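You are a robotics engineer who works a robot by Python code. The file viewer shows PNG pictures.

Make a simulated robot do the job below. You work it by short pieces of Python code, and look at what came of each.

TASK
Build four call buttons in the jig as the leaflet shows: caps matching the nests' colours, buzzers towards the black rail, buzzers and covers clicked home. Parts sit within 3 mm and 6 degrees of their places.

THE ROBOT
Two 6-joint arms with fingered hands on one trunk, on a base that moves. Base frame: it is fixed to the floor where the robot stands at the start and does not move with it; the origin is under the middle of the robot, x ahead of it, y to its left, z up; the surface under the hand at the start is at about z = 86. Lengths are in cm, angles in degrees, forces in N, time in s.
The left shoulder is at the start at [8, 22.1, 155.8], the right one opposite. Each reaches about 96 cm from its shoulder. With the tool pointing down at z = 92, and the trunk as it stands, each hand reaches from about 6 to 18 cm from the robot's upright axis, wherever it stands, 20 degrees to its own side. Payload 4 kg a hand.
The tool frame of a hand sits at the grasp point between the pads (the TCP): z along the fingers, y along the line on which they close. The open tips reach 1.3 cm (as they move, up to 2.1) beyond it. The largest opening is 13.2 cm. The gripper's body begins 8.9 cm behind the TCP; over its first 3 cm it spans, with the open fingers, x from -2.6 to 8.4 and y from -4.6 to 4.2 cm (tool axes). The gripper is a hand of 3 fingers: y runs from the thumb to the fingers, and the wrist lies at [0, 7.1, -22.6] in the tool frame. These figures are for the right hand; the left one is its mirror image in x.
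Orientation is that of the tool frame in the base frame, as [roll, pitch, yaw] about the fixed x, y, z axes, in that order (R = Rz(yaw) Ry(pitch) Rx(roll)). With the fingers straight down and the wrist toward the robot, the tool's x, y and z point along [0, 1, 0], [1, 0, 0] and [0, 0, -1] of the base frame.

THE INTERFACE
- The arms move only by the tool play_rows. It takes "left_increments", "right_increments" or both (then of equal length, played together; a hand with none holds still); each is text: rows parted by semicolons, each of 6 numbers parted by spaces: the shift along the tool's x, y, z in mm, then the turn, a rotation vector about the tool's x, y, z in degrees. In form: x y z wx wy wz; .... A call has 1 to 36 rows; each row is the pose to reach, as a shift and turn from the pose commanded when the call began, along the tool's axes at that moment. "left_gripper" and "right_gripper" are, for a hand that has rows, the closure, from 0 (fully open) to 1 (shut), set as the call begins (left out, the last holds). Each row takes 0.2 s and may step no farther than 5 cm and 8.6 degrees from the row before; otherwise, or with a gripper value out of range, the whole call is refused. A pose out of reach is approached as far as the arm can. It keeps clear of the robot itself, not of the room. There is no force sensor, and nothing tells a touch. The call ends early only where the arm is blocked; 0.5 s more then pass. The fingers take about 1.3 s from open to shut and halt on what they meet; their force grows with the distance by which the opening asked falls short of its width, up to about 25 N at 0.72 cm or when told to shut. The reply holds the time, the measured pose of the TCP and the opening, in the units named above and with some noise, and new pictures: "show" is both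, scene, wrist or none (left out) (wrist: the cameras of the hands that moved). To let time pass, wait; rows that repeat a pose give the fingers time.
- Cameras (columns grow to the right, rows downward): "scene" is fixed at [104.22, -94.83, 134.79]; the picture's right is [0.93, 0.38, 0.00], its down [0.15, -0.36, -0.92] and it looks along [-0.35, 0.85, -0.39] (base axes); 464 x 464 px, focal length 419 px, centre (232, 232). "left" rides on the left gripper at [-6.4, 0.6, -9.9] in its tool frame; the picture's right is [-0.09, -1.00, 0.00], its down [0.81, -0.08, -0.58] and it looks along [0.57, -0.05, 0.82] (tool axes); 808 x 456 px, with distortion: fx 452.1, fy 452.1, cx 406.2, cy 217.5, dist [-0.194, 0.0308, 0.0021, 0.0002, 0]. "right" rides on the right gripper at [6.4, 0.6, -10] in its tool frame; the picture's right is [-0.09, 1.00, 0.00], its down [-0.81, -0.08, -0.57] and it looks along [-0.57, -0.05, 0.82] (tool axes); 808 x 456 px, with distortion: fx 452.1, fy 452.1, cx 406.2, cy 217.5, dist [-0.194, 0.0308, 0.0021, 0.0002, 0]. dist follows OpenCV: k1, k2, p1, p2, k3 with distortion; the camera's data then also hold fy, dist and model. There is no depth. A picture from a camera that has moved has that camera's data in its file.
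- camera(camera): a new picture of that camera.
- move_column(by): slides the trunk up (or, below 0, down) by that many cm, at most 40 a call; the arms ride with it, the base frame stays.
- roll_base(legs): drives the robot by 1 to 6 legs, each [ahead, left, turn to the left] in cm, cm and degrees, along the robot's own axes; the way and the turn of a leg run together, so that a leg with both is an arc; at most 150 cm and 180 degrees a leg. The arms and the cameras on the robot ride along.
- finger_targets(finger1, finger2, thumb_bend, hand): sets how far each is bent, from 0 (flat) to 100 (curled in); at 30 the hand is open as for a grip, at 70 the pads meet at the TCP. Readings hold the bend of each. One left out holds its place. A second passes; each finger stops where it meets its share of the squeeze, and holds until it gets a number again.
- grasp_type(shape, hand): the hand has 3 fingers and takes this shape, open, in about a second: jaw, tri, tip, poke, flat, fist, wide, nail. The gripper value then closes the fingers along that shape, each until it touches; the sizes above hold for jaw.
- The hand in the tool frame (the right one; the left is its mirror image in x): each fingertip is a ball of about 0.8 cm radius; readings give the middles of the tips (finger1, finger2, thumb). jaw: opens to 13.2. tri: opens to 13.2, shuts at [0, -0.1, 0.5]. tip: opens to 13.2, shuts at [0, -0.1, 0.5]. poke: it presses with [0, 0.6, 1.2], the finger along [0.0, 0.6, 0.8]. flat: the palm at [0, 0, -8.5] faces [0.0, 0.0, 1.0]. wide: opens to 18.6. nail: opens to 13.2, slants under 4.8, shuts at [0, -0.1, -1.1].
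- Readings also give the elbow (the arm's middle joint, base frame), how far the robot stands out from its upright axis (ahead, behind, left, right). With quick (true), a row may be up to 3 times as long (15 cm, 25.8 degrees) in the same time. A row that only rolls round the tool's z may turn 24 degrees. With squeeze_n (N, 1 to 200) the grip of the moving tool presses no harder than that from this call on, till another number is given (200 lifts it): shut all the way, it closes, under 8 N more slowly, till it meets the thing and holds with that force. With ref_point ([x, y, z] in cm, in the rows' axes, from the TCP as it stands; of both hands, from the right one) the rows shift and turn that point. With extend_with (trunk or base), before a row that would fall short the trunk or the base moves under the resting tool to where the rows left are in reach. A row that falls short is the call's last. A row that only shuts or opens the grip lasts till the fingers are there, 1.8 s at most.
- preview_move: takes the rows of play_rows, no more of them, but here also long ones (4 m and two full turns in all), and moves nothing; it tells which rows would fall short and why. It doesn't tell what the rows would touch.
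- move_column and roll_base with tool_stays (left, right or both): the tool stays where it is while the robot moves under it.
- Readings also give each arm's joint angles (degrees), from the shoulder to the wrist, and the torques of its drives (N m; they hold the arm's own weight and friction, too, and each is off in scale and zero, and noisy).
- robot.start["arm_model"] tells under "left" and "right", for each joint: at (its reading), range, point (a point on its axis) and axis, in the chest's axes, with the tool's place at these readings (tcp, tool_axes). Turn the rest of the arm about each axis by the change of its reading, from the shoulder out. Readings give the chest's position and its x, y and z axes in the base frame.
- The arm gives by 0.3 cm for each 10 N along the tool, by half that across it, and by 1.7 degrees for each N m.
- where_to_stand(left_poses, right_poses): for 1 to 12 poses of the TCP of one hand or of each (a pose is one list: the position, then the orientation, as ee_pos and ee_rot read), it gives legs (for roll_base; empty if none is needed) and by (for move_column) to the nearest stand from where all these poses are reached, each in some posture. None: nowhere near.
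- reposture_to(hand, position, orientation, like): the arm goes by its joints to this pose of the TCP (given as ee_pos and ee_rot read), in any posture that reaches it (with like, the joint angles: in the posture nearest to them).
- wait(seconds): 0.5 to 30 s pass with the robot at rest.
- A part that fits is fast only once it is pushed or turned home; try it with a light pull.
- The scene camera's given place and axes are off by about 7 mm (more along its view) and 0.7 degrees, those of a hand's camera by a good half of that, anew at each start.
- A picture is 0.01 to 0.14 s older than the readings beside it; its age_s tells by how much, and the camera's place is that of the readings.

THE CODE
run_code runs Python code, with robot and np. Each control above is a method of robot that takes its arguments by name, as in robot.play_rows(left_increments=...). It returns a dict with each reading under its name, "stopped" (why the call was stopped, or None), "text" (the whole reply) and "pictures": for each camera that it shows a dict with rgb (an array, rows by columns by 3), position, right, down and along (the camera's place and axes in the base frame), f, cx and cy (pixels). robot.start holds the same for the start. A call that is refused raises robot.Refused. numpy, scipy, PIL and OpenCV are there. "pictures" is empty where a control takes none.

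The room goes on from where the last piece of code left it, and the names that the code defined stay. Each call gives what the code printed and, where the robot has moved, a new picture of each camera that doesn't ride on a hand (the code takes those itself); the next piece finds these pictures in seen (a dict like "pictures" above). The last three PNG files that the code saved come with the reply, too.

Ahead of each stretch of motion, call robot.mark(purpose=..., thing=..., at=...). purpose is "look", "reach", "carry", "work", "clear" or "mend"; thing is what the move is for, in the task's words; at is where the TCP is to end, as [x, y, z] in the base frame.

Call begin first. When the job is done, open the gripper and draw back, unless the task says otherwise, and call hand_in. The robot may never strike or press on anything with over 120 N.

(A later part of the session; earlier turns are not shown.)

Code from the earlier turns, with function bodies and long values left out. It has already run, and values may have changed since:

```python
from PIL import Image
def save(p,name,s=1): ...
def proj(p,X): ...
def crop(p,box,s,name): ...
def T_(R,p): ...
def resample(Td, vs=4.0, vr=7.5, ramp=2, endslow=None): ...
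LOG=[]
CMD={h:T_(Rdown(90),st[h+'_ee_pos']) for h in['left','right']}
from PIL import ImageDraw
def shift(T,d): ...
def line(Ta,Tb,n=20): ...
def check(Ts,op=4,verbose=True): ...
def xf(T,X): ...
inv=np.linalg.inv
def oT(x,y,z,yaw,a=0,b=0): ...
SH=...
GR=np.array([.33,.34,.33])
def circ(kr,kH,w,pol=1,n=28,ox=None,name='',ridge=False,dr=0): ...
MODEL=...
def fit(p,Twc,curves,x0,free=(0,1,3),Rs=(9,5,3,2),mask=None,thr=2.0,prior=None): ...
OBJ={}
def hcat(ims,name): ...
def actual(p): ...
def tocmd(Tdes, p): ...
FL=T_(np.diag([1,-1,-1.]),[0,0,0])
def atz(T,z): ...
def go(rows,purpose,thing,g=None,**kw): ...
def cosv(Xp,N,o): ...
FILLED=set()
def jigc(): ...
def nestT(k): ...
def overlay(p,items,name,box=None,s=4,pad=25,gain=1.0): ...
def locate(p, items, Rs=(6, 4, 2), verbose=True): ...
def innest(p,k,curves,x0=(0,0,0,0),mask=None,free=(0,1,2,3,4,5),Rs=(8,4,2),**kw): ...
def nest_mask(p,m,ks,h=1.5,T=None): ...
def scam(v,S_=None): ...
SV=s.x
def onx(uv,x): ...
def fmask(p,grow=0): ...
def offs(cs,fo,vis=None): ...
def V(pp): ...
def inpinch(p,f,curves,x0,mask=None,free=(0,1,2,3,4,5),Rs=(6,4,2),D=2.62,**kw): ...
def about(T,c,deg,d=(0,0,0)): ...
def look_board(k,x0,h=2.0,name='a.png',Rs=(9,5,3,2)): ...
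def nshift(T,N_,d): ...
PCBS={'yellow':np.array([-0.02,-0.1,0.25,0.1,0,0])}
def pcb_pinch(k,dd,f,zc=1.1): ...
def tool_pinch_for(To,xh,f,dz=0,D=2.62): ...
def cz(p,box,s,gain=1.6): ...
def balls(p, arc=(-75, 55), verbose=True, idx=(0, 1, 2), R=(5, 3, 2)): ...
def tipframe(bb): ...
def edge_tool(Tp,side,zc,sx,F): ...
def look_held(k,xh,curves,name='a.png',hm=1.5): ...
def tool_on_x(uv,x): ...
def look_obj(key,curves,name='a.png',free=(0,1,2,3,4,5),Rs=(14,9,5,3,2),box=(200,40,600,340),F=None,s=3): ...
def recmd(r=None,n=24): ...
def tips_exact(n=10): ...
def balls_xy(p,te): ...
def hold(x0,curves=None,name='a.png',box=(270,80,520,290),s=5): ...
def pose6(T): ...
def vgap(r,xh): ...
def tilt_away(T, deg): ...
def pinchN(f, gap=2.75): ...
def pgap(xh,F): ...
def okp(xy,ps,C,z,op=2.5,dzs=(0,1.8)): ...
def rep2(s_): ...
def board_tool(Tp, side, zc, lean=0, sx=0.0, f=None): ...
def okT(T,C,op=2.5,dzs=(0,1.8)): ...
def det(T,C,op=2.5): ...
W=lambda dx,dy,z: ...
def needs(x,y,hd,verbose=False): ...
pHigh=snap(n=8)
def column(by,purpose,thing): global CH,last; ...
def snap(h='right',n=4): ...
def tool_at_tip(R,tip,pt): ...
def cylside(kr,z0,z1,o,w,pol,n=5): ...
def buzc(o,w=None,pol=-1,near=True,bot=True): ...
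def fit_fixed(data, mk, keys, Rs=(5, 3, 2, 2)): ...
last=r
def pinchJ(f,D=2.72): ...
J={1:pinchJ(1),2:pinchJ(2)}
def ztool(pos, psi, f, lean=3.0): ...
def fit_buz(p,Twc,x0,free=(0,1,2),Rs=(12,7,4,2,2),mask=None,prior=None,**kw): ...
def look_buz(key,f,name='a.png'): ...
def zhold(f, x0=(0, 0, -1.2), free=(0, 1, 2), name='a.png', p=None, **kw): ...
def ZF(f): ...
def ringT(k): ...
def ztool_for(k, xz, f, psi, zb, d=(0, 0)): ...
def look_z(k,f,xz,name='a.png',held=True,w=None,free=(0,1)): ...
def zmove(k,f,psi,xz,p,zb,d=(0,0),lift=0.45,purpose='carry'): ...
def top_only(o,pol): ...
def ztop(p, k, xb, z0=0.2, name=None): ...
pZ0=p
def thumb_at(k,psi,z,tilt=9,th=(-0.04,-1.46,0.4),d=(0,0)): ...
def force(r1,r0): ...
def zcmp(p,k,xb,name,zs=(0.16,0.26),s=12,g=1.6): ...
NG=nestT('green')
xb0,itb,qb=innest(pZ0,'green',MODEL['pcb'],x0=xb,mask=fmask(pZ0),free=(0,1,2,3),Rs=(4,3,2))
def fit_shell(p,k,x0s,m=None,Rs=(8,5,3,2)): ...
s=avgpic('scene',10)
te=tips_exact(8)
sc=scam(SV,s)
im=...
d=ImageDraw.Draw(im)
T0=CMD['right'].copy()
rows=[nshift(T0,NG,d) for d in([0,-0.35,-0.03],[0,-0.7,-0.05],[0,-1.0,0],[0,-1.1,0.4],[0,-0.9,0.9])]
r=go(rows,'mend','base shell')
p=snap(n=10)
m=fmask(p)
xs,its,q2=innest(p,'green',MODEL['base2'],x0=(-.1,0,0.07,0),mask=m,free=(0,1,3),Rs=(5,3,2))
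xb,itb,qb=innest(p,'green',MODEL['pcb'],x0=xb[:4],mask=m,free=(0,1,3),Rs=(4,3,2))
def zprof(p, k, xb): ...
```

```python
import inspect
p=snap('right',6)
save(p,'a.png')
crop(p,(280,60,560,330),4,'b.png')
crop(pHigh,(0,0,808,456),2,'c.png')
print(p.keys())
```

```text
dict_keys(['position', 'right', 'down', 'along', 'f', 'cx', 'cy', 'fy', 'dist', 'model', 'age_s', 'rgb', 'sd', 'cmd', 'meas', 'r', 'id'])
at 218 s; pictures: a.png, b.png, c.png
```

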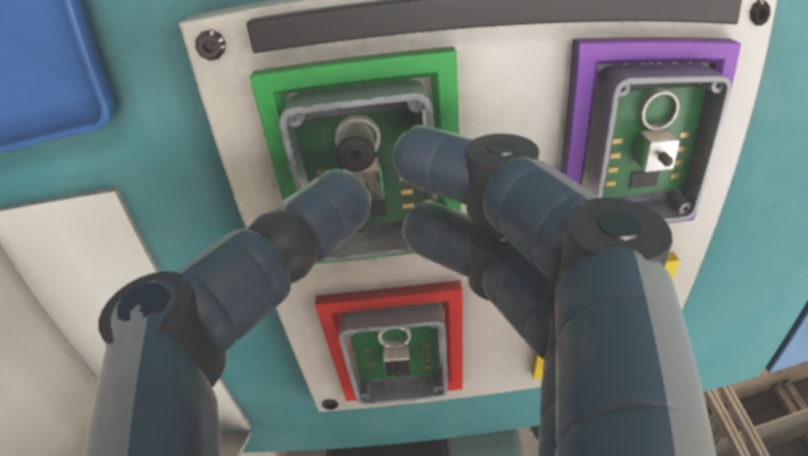

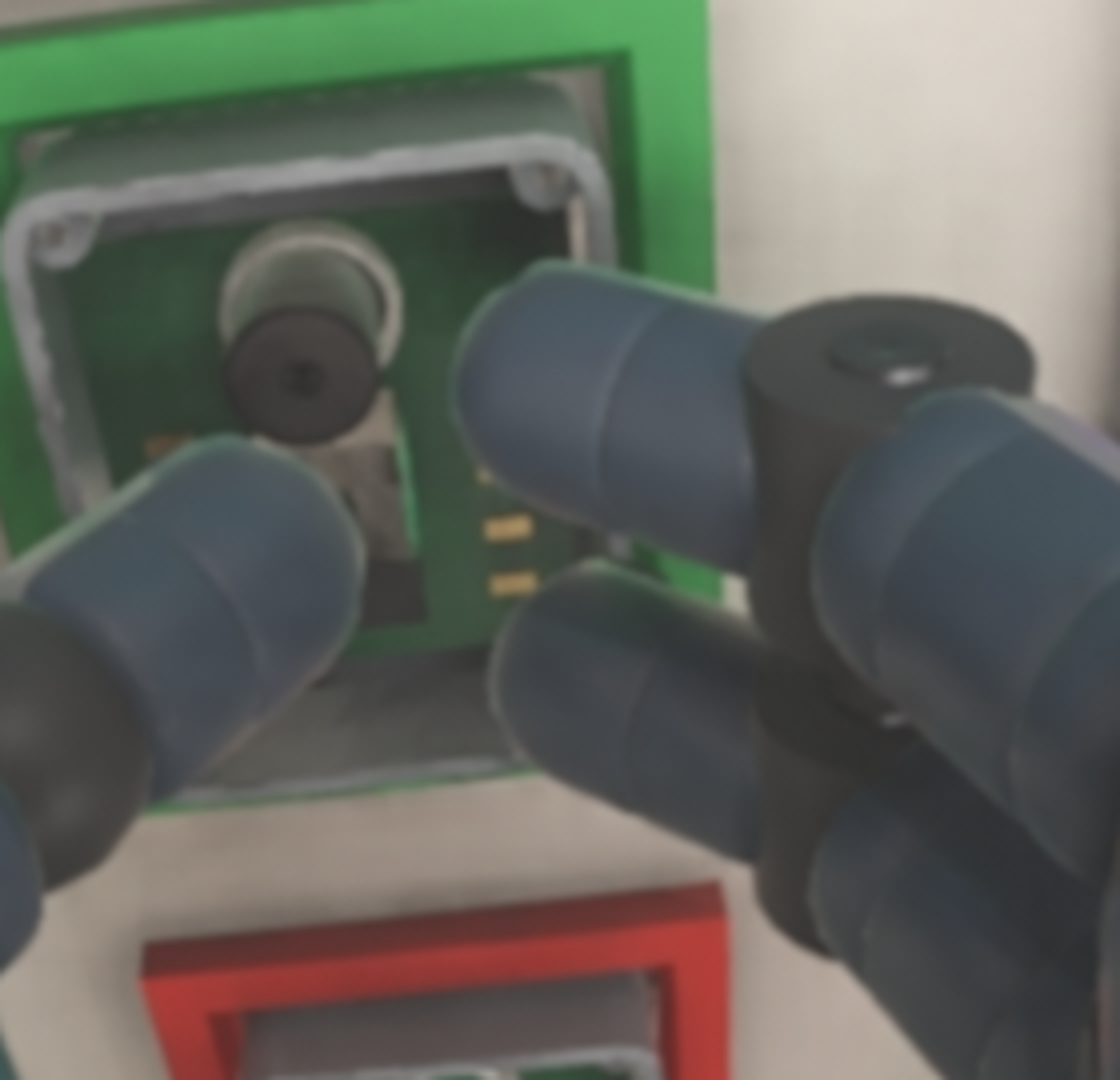

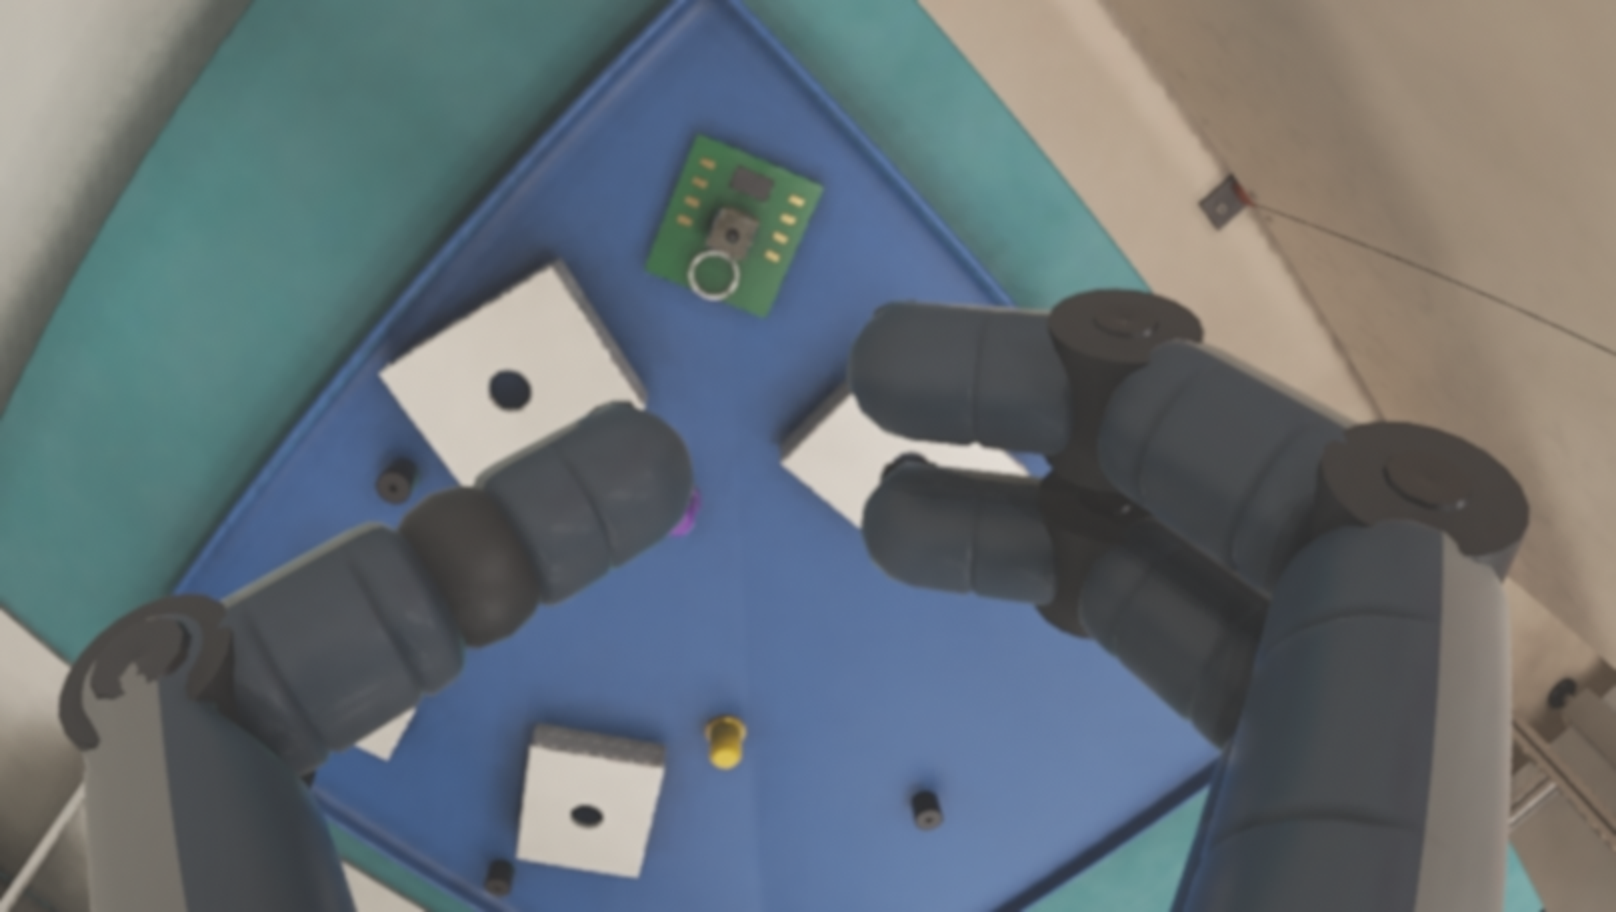

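```python
for r,c in LOG[-16:]:
    print(r['time_s'],r['right_shape'],r['right_width'],r['right_bend'],r['right_fingertips'],np.round(xf(inv(NG),r['right_ee_pos'])[0],2),r['right_ee_rot'])
print(tips_exact())
print(FL)
```

```text
187.8 nail 0.44 [75.0, 73.0, 56.0] [[1.19, 0.77, -1.04], [-1.24, 1.25, -1.0], [-0.04, -1.09, -1.26]] [ -0.84 -10.52   0.92] [172.9, -9.9, -164.3]
190.1 nail 1.75 [70.0, 71.0, 50.0] [[1.22, 1.65, -1.04], [-1.23, 1.61, -1.07], [0.0, -1.82, -1.31]] [ -0.62 -10.51   2.8 ] [172.9, -9.9, -164.3]
191.6 nail 7.44 [48.0, 48.0, 47.0] [[1.19, 4.52, 0.57], [-1.2, 4.48, 0.57], [0.05, -4.62, 0.46]] [  2.3  -10.4    2.86] [176.9, -0.3, -176.8]
193.5 nail 7.41 [48.0, 48.0, 47.0] [[1.28, 4.43, 0.53], [-1.2, 4.48, 0.57], [0.05, -4.62, 0.46]] [  2.31 -11.01   2.17] [177.0, -0.3, -176.8]
202.0 jaw 1.95 [64.0, 64.0, 64.0] [[1.2, 1.75, 0.56], [-1.18, 1.8, 0.71], [0.02, -1.94, 0.33]] [20.15 17.62  2.72] [176.6, 1.9, 29.8]
203.0 jaw 1.95 [64.0, 64.0, 64.0] [[1.2, 1.75, 0.56], [-1.18, 1.8, 0.71], [0.02, -1.94, 0.33]] [20.36 17.48  0.54] [176.4, 1.5, 30.3]
204.2 jaw 0.73 [68.0, 70.0, 67.0] [[1.25, 1.08, 0.52], [-1.21, 0.92, 0.46], [0.01, -1.22, 0.34]] [20.44 17.51  0.77] [176.5, 1.5, 30.1]
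205.2 jaw 0.69 [69.0, 70.0, 67.0] [[1.27, 1.07, 0.54], [-1.21, 0.92, 0.46], [0.01, -1.22, 0.34]] [20.37 17.18  2.29] [176.5, 1.5, 30.1]
208.3 jaw 0.69 [69.0, 70.0, 67.0] [[1.27, 1.07, 0.54], [-1.21, 0.92, 0.46], [0.01, -1.22, 0.34]] [0.73 0.34 3.24] [176.5, 1.8, -12.0]
209.0 jaw 0.69 [69.0, 70.0, 67.0] [[1.27, 1.07, 0.54], [-1.21, 0.92, 0.46], [0.01, -1.22, 0.34]] [0.96 0.24 2.8 ] [176.5, 1.9, -12.0]
209.8 jaw 0.72 [69.0, 70.0, 67.0] [[1.27, 1.07, 0.54], [-1.21, 0.92, 0.46], [0.06, -1.14, 0.36]] [1.02 0.13 2.38] [176.3, 1.3, -12.0]
211.4 jaw 1.14 [67.0, 67.0, 67.0] [[1.19, 1.35, 0.5], [-1.19, 1.32, 0.55], [-0.03, -1.46, 0.42]] [0.87 0.39 3.59] [176.3, 1.3, -12.0]
213.4 jaw 1.11 [67.0, 67.0, 67.0] [[1.19, 1.35, 0.5], [-1.21, 1.4, 0.46], [-0.04, -1.25, 0.29]] [ 1.45 -0.8   3.04] [171.7, -0.2, -12.1]
214.6 jaw 1.07 [67.0, 67.0, 68.0] [[1.19, 1.35, 0.5], [-1.21, 1.4, 0.46], [-0.03, -0.95, 0.23]] [ 1.49 -0.57  2.94] [171.8, -0.6, -12.0]
216.0 jaw 1.3 [63.0, 63.0, 66.0] [[1.23, 1.86, 0.69], [-1.11, 1.91, 0.76], [0.04, -1.55, 0.42]] [0.96 0.02 3.41] [176.2, 0.9, -11.8]
217.6 jaw 0.95 [70.0, 70.0, 67.0] [[1.16, 0.91, 0.45], [-1.24, 0.93, 0.39], [0.0, -1.41, 0.36]] [ 1.1  -0.68  4.15] [176.4, 1.1, -12.0]
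[[ 1.02  0.83  0.13]
 [-1.37  0.82  0.13]
 [-0.17 -1.67  0.15]]
[[ 1.  0.  0.  0.]
 [ 0. -1.  0.  0.]
 [ 0.  0. -1.  0.]
 [ 0.  0.  0.  1.]]
at 218 s; pictures: scene
```

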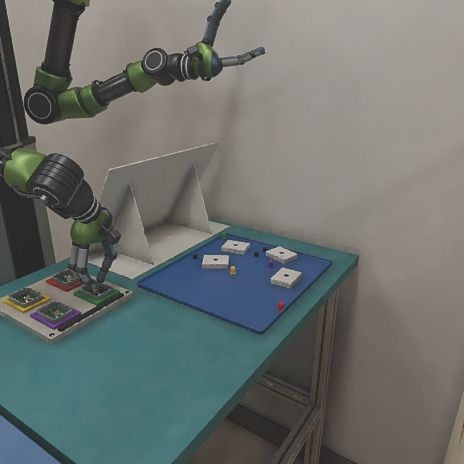

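```python
CMD['right']=recmd()
p=snap('right',8);m=fmask(p)
locate(p,[(oT(*OBJ['jig']),jigc(),nest_mask(p,m.copy(),FILLED,1.6))])
PCBS['green']=np.array([-0.21,0.17,0.18,-0.23,0,0])
xs,it=fit_shell(p,'green',[(0,0,0.07,0,0,0)])
xb,itb,qb=innest(p,'green',MODEL['pcb'],x0=PCBS['green'][:4],mask=m,free=(0,1,3),Rs=(4,3,2));print(xb,qb)
im=zprof(p,'green',xb);im.save('a.png')
overlay(p,[it,itb],'b.png',box=(250,50,470,280),s=5,gain=1.4)
print(inv(ringT('green'))@V(p))
pZ4=p
```

```text
36 rms 0.028 cmd vs meas [-0.15  0.02 -0.07  0.09 -0.07  0.11] tips [[ 1.21  1.1   0.39]
 [-1.2   1.1   0.4 ]
 [ 0.01 -1.4   0.4 ]]
located [ 49.11 -32.25  91.78] psi -101.89 tilt [-1.84 -3.29] vs meas [-0.01  0.04 -0.01  0.02 -0.04 -0.04] vs cmd [ 0.1  -0.05  0.01] 95 med 0.13
shell [-0.16  0.    0.21  0.72 -1.27  3.53] (52, 0.21, 0.98)
[-0.21  0.17  0.18 -0.24  0.    0.  ] (61, 0.31, 0.89)
ring | [0.01 0.01] | (15, 0.26, 1.0) | hole y 0.016 z 0.339 n10 | far y 0.056 z 0.332 n18 | near y 0.037 z 0.230 n17 | both y 0.014 z 0.274 n33
[[-0.08 -0.8  -0.59  6.44]
 [-0.99  0.11 -0.   -1.24]
 [ 0.07  0.59 -0.81 13.78]
 [ 0.    0.    0.    1.  ]]
at 218 s; pictures: scene, a.png, b.png
```

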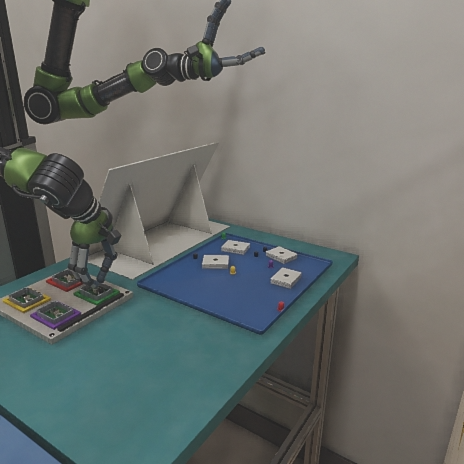

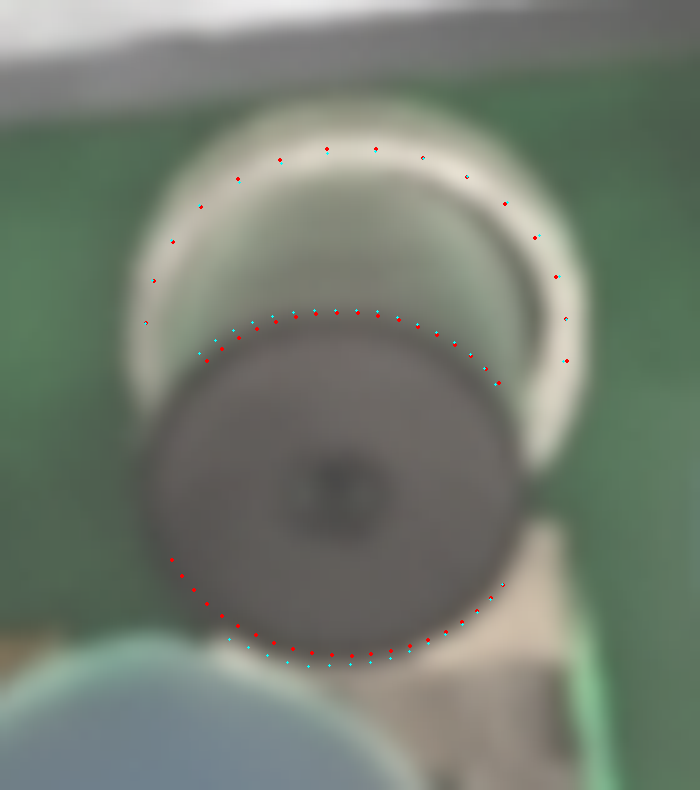

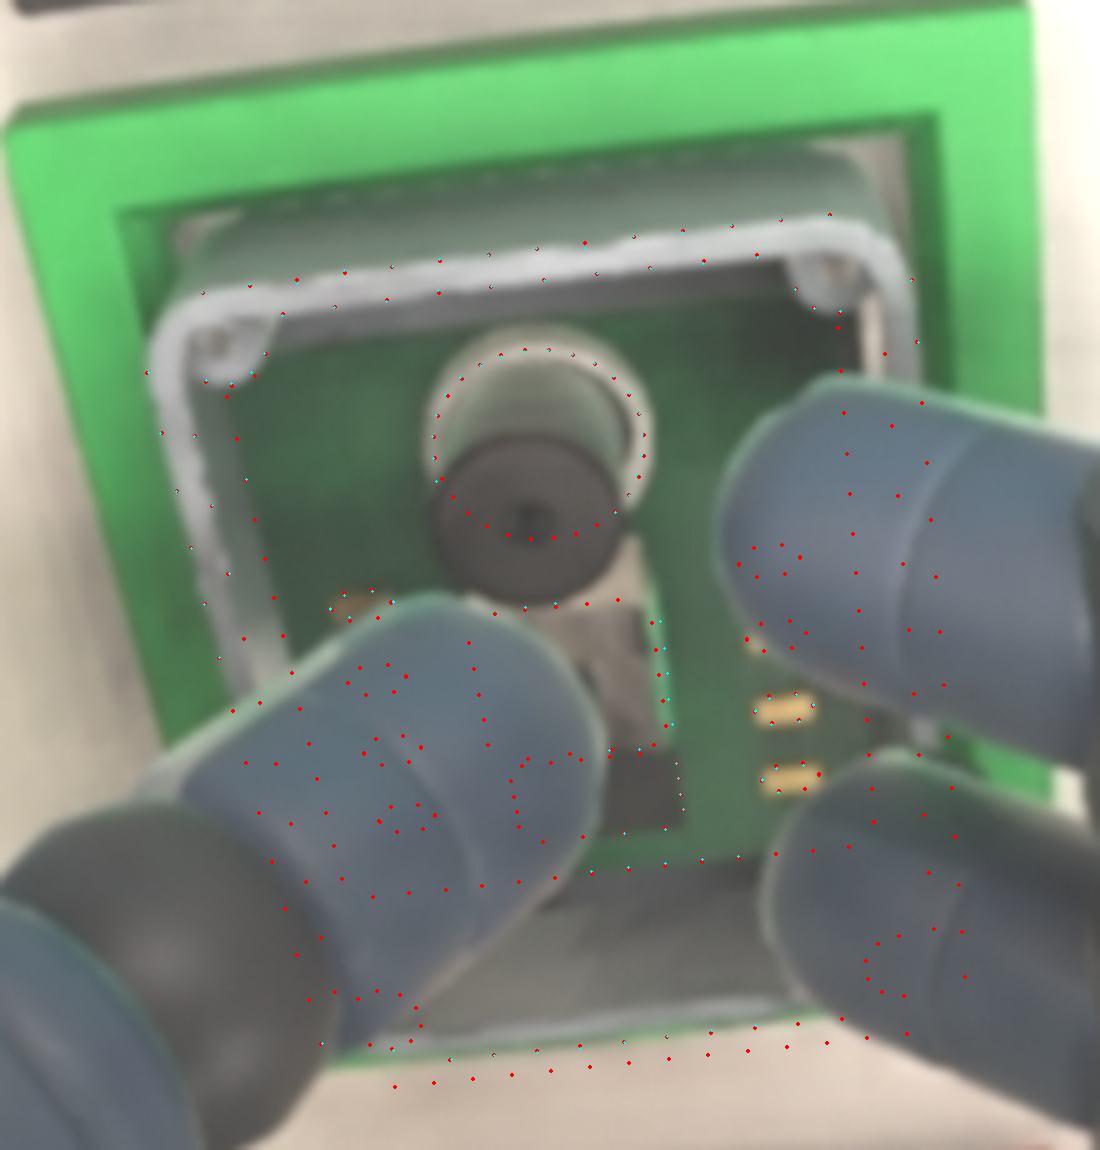

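```python
k='green';f=1;psi=-102
def pinch_at(k,f,psi,z,d=(0,0)):
    return ztool(xf(ringT(k),[d[0],d[1],z])[0],psi,f)
Td=pinch_at(k,f,psi,2.35,(0,0.02));Tc=tocmd(Td,pZ4)
rows=resample(line(CMD['right'],Tc),vs=0.5,ramp=1);print(len(rows));check(rows)
r=go(rows,'reach','buzzer',g=0.905,squeeze_n=12)
p=snap('right',8);m=fmask(p)
locate(p,[(oT(*OBJ['jig']),jigc(),nest_mask(p,m.copy(),FILLED,1.6))])
tp=tips_exact(16);print(tp,r['right_fingertips'])
print('pinch from ring',(inv(ringT(k))@actual(p)@J[f])[:3,3]);print('tips in nest',xf(inv(nestT(k))@actual(p),r['right_fingertips']))
crop(p,(270,50,530,280),4,'a.png')
```

```text
5
rows 5 joint margin 12.5 stand clear 5.2 max dq [1. 0. 0. 1. 0. 1. 1.] tilt 4 
 low z [90.2 89.9 89.6 89.3 89.1] 
 q end [ -0. -39.   0. 113.  38. -63. 103.]
t 219.5 stopped None base [24.54, -20.2, 14.4] chest [24.44, -20.16, 158.12]
right [48.85, -31.26, 90.73] [176.4, 1.8, -12.0] w 1.32 q [-0.1, -39.5, 0.0, 113.3, 37.6, -62.6, 102.6] err [-0.03 -0.01  0.2 ] [-0.2  -0.12 -0.13]
located [ 48.85 -31.24  90.62] psi -101.90 tilt [-2.5  -3.12] vs meas [ 0.04  0.    0.08 -0.01 -0.06 -0.01] vs cmd [-0.03  0.    0.09] 93 med 0.14
[[ 1.21  1.4   0.51]
 [-1.19  1.4   0.49]
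 [ 0.   -1.5   0.39]] [[1.25, 1.34, 0.49], [-1.26, 1.38, 0.49], [0.02, -1.46, 0.39]]
pinch from ring [-0.14  0.05  2.43]
tips in nest [[ 1.83 -1.16  2.63]
 [-0.68 -1.2   2.71]
 [ 0.6   1.64  2.59]]
at 219 s; pictures: scene, a.png
```

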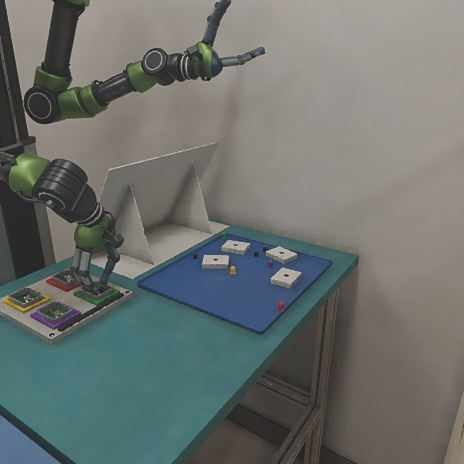

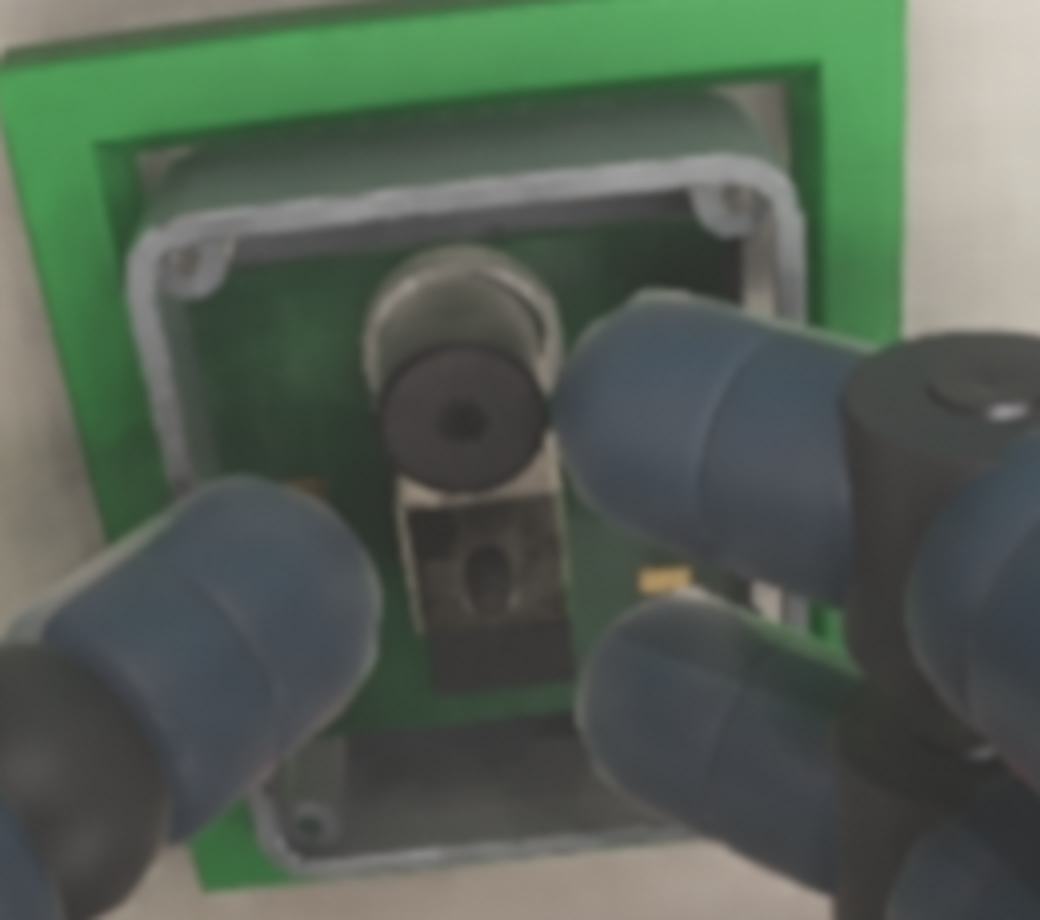

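```python
pA=p
Tc=tocmd(pinch_at(k,f,psi,1.78,(0.02,-0.05)),pA)
go([atz(Tc,Tc[2,3]+0.3),Tc],'reach','buzzer')
T2=shift(Tc,[0,0,-0.18])
r=go([T2]*4,'reach','buzzer',g=0.96,squeeze_n=2.5)
p=snap('right',8);m=fmask(p)
locate(p,[(oT(*OBJ['jig']),jigc(),nest_mask(p,m.copy(),FILLED,1.6))])
print('pinch from ring',(inv(ringT(k))@actual(p)@J[f])[:3,3]);print('tips in nest',xf(inv(nestT(k))@actual(p),r['right_fingertips']),r['right_bend'])
xb,itb,qb=innest(p,k,MODEL['pcb'],x0=PCBS[k][:4],mask=m,free=(0,1,3),Rs=(4,3,2));print(xb,qb)
crop(p,(270,50,530,280),4,'a.png');pB=p
```

```text
t 220.4 stopped None base [24.54, -20.2, 14.4] chest [24.41, -20.16, 158.12]
right [48.96, -31.31, 89.98] [176.5, 1.7, -12.0] w 1.26 q [1.2, -39.0, 0.0, 111.9, 38.0, -62.7, 101.0] err [-0.06  0.07  0.1 ] [-0.18 -0.2  -0.08]
t 221.4 stopped None base [24.54, -20.2, 14.4] chest [24.43, -20.14, 158.12]
right [49.09, -31.34, 89.76] [176.4, 1.7, -12.0] w 0.81 q [1.1, -38.9, 0.0, 111.5, 38.1, -62.4, 100.8] err [0.07 0.04 0.06] [-0.28 -0.2  -0.08]
located [ 48.98 -31.42  89.79] psi -101.87 tilt [-2.51 -3.14] vs meas [-0.03  0.03  0.01  0.04 -0.09 -0.  ] vs cmd [-0.03 -0.04  0.09] 94 med 0.13
pinch from ring [ 0.03 -0.09  1.6 ]
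tips in nest [[ 1.94 -1.15  1.74]
 [-0.51 -1.07  1.82]
 [ 0.68  1.26  1.74]] [67.0, 68.0, 68.0]
[-0.2   0.04  0.18  0.7   0.    0.  ] (42, 0.38, 0.88)
at 221 s; pictures: scene, a.png
```

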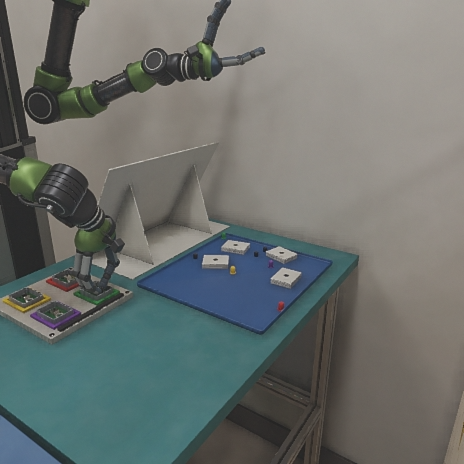

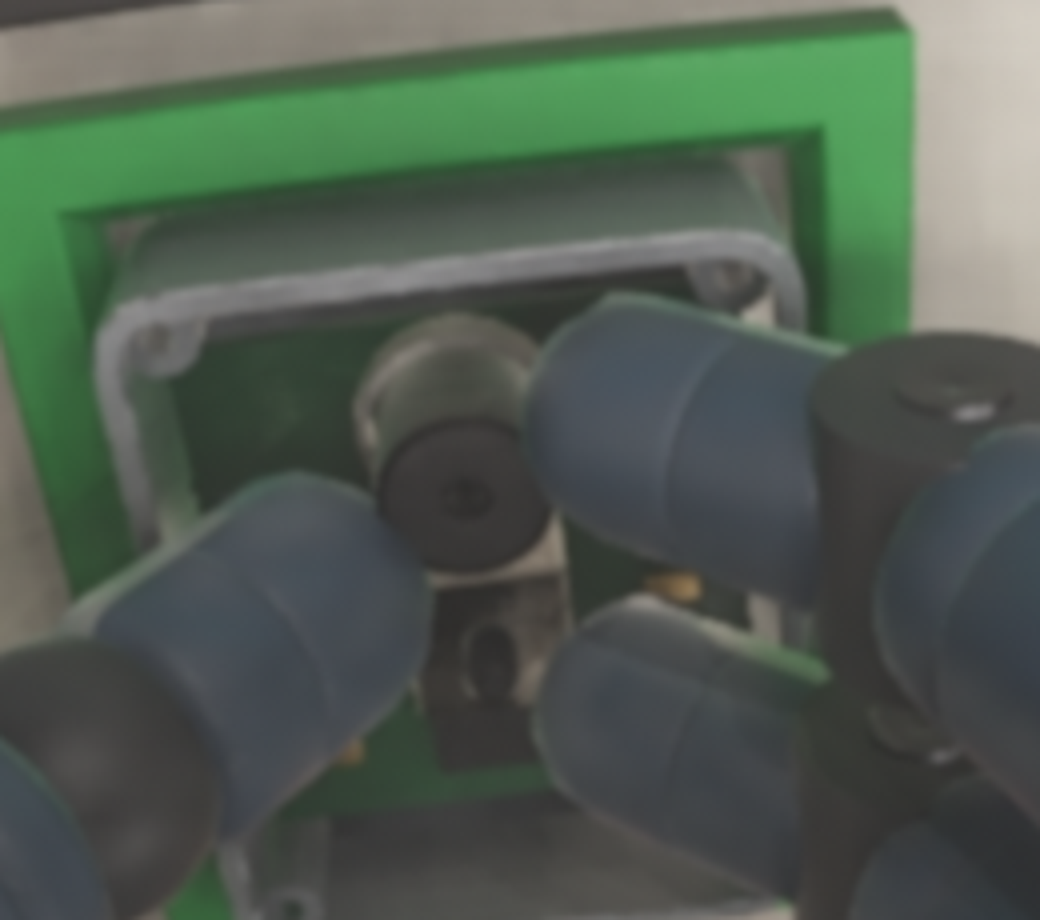

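```python
xbB=xb.copy();imB=zprof(pB,k,xb)
r=go([shift(CMD['right'],[0,0,0.2]),shift(CMD['right'],[0,0,0.38])],'work','buzzer')
p=snap('right',8);m=fmask(p)
locate(p,[(oT(*OBJ['jig']),jigc(),nest_mask(p,m.copy(),FILLED,1.6))])
print('pinch from ring',(inv(ringT(k))@actual(p)@J[f])[:3,3]);print(r['right_bend'])
xb,itb,qb=innest(p,k,MODEL['pcb'],x0=xbB[:4],mask=m,free=(0,1,3),Rs=(6,4,3,2));print(xb,qb)
imC=zprof(p,k,xb);pC=p
crop(p,(270,50,530,280),4,'a.png');hcat([imB,imC],'b.png')
```

```text
ring | [-0.01  0.01] | (9, 0.13, 0.78) | hole y -0.028 z 0.254 n10 | far y -0.006 z 0.255 n16 | near y -0.006 z 0.164 n15 | both y -0.025 z 0.182 n30
t 222.1 stopped None base [24.54, -20.2, 14.4] chest [24.43, -20.14, 158.12]
right [48.89, -31.36, 89.98] [176.4, 1.7, -12.0] w 0.76 q [1.1, -39.1, 0.0, 112.2, 37.9, -62.8, 101.2] err [-0.13  0.02 -0.1 ] [-0.28 -0.2  -0.08]
located [ 48.99 -31.42  90.1 ] psi -101.87 tilt [-2.51 -3.15] vs meas [ 0.09 -0.02 -0.05  0.02 -0.1  -0.01] vs cmd [-0.03 -0.04  0.02] 87 med 0.16
pinch from ring [ 0.03 -0.09  1.91]
[67.0, 69.0, 68.0]
[-0.21  0.06  0.18 -1.22  0.    0.  ] (36, 0.2, 0.97)
ring | [-0.    0.01] | (11, 0.06, 1.0) | hole y -0.004 z 0.474 n7 | far y 0.000 z 0.200 n0 | near y -0.178 z 0.176 n5 | both y -0.161 z 0.171 n9
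at 222 s; pictures: scene, a.png, b.png
```

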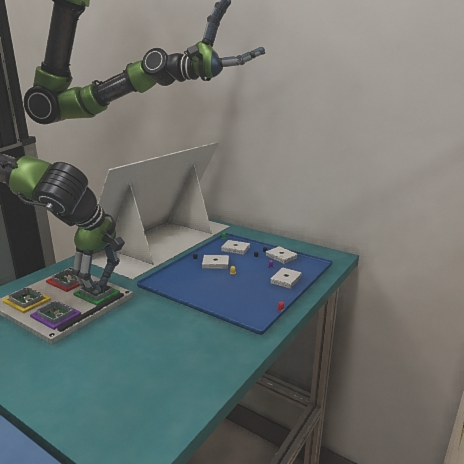

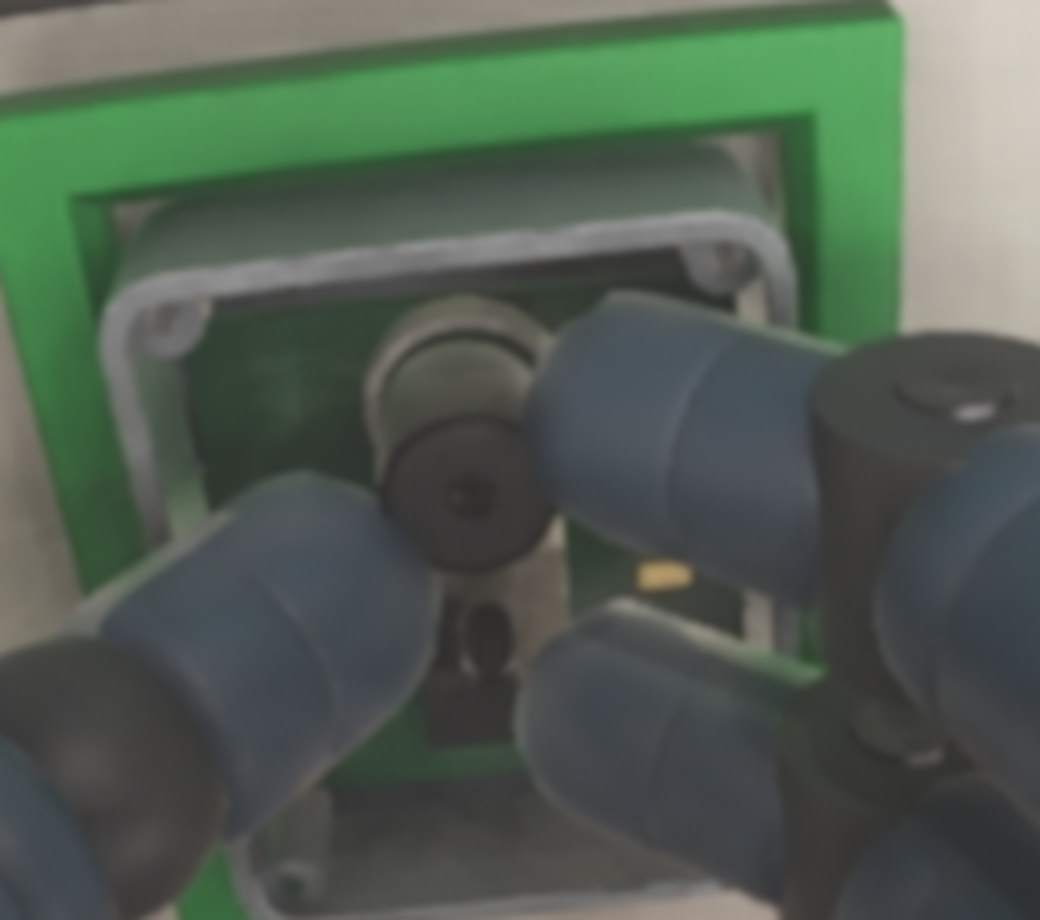

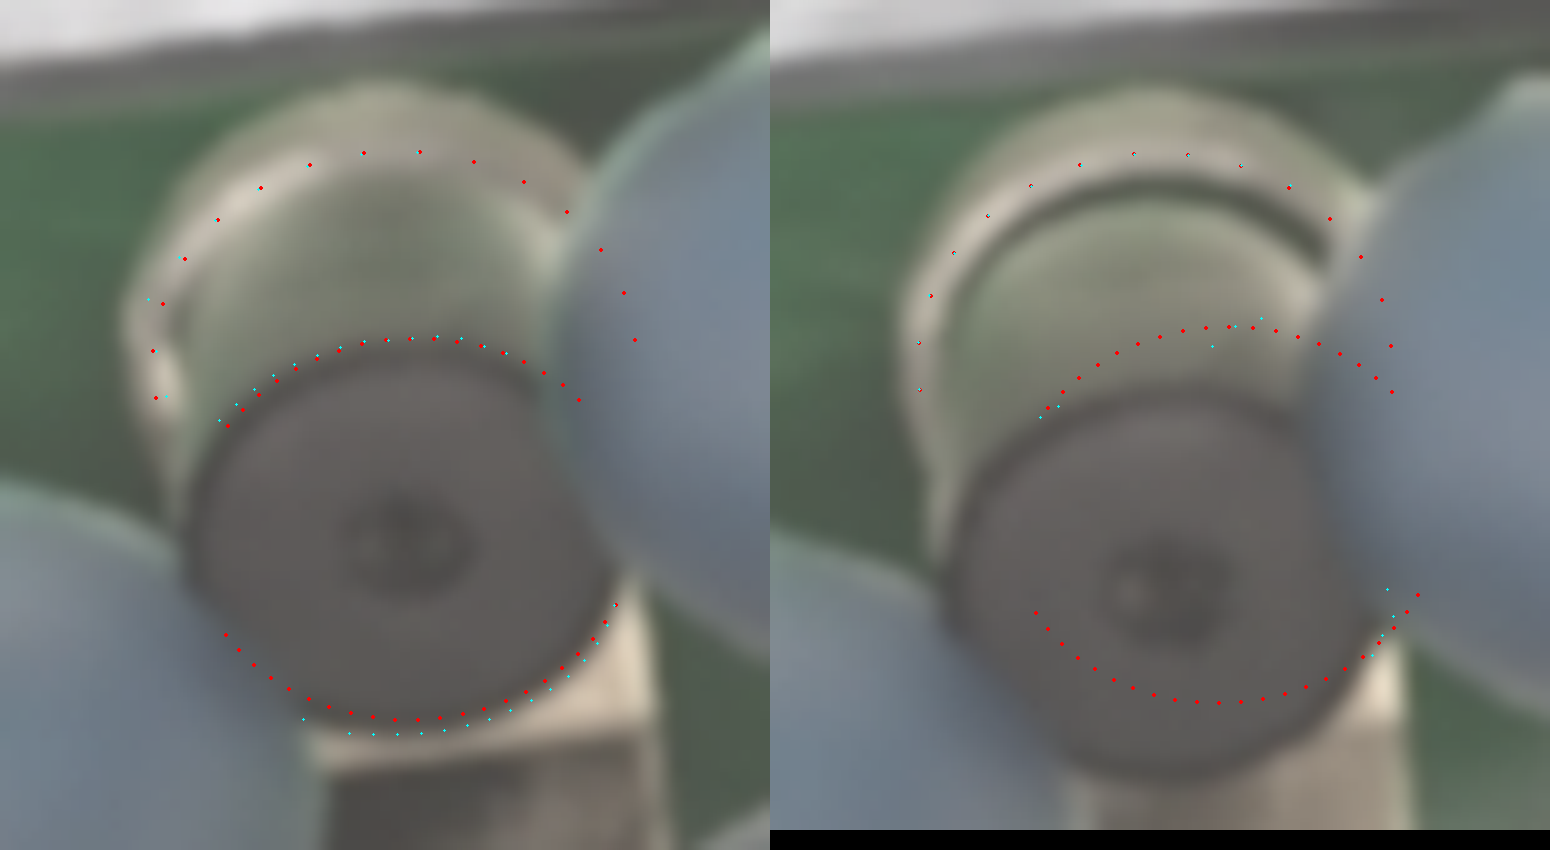

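```python
TzC=CMD['right'].copy()
r=go([shift(TzC,[0,0,0.35]),shift(TzC,[0,0,0.7])],'mend','buzzer')
PCBS['green'][:4]=xb[:4]
p,xz,xb=look_z(k,f,np.array([0,0,-1.36,0,0,0]),free=(0,1))
pD=p
crop(p,(340,110,440,220),10,'b.png')
```

```text
t 222.8 stopped None base [24.54, -20.2, 14.4] chest [24.43, -20.14, 158.12]
right [48.97, -31.47, 90.82] [176.4, 1.7, -12.0] w 0.76 q [1.7, -39.6, 0.0, 113.6, 37.7, -63.9, 101.3] err [-0.05 -0.09  0.04] [-0.28 -0.2  -0.08]
located [ 48.97 -31.54  90.83] psi -101.91 tilt [-2.45 -3.11] vs meas [ 0.03  0.01  0.    0.04 -0.1  -0.  ] vs cmd [-0.05 -0.16  0.05] 90 med 0.15
buzzer in pinch [-0.04 -0.04 -1.36  0.    0.    0.  ] (24, 0.28, 0.71)
board [-0.21  0.06  0.18 -1.54  0.    0.  ] (35, 0.29, 1.0)
buzzer foot from ring [ 0.02 -0.12  1.28] tilt [0.12 0.06]
tips in nest [[1.9, -1.41, 2.85], [-0.49, -1.06, 2.98], [0.71, 1.0, 2.79]]
at 223 s; pictures: scene, a.png, b.png
```

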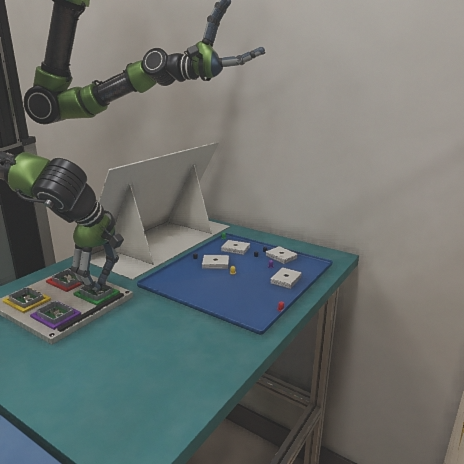

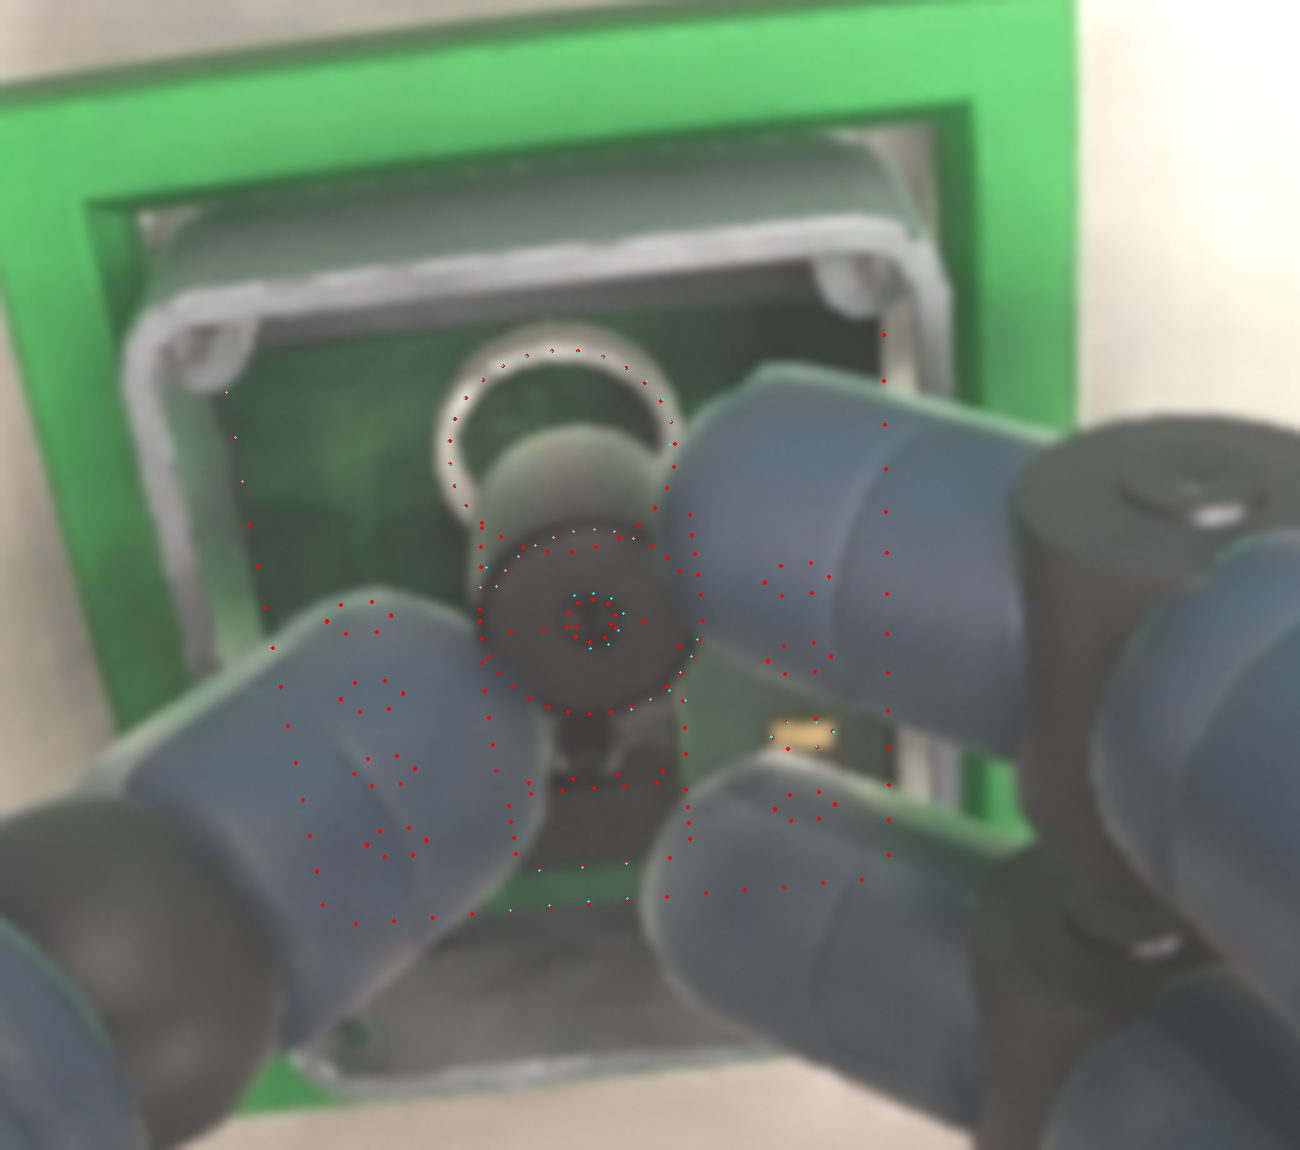

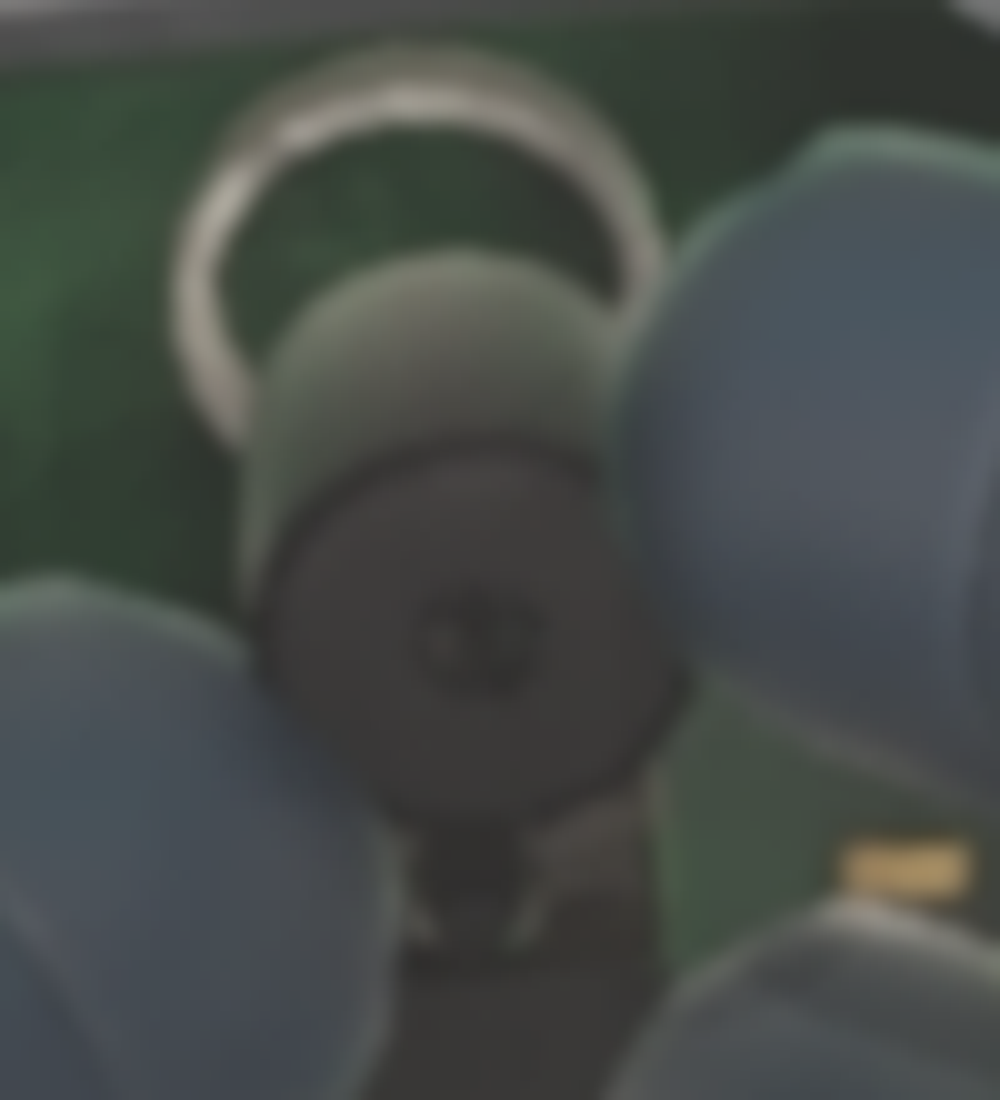

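```python
PCBS['green'][:4]=xb[:4]
zmove(k,f,psi,xz,pD,0.66,d=(0,0.02),purpose='mend')
p,xz,xb=look_z(k,f,xz,free=(0,1));pE=p
```

```text
t 223.5 stopped None base [24.54, -20.2, 14.4] chest [24.44, -20.15, 158.12]
right [48.95, -31.23, 90.05] [176.7, 1.3, -11.9] w 0.76 q [0.5, -39.3, 0.0, 112.3, 38.1, -62.0, 101.3] err [-0.08  0.01 -0.11] [-0.03  0.07 -0.11]
located [ 49.   -31.28  90.16] psi -101.93 tilt [-2.05 -2.94] vs meas [ 0.01  0.03  0.    0.   -0.09  0.07] vs cmd [-0.02 -0.04 -0.  ] 90 med 0.15
buzzer in pinch [-0.04 -0.03 -1.36  0.    0.    0.  ] (25, 0.39, 0.72)
board [-0.21  0.05  0.18 -1.72  0.    0.  ] (25, 0.19, 1.0)
buzzer foot from ring [0.   0.16 0.61] tilt [-0.22 -0.2 ]
tips in nest [[1.88, -1.15, 2.17], [-0.52, -0.8, 2.29], [0.69, 1.27, 2.11]]
at 223 s; pictures: scene, a.png
```

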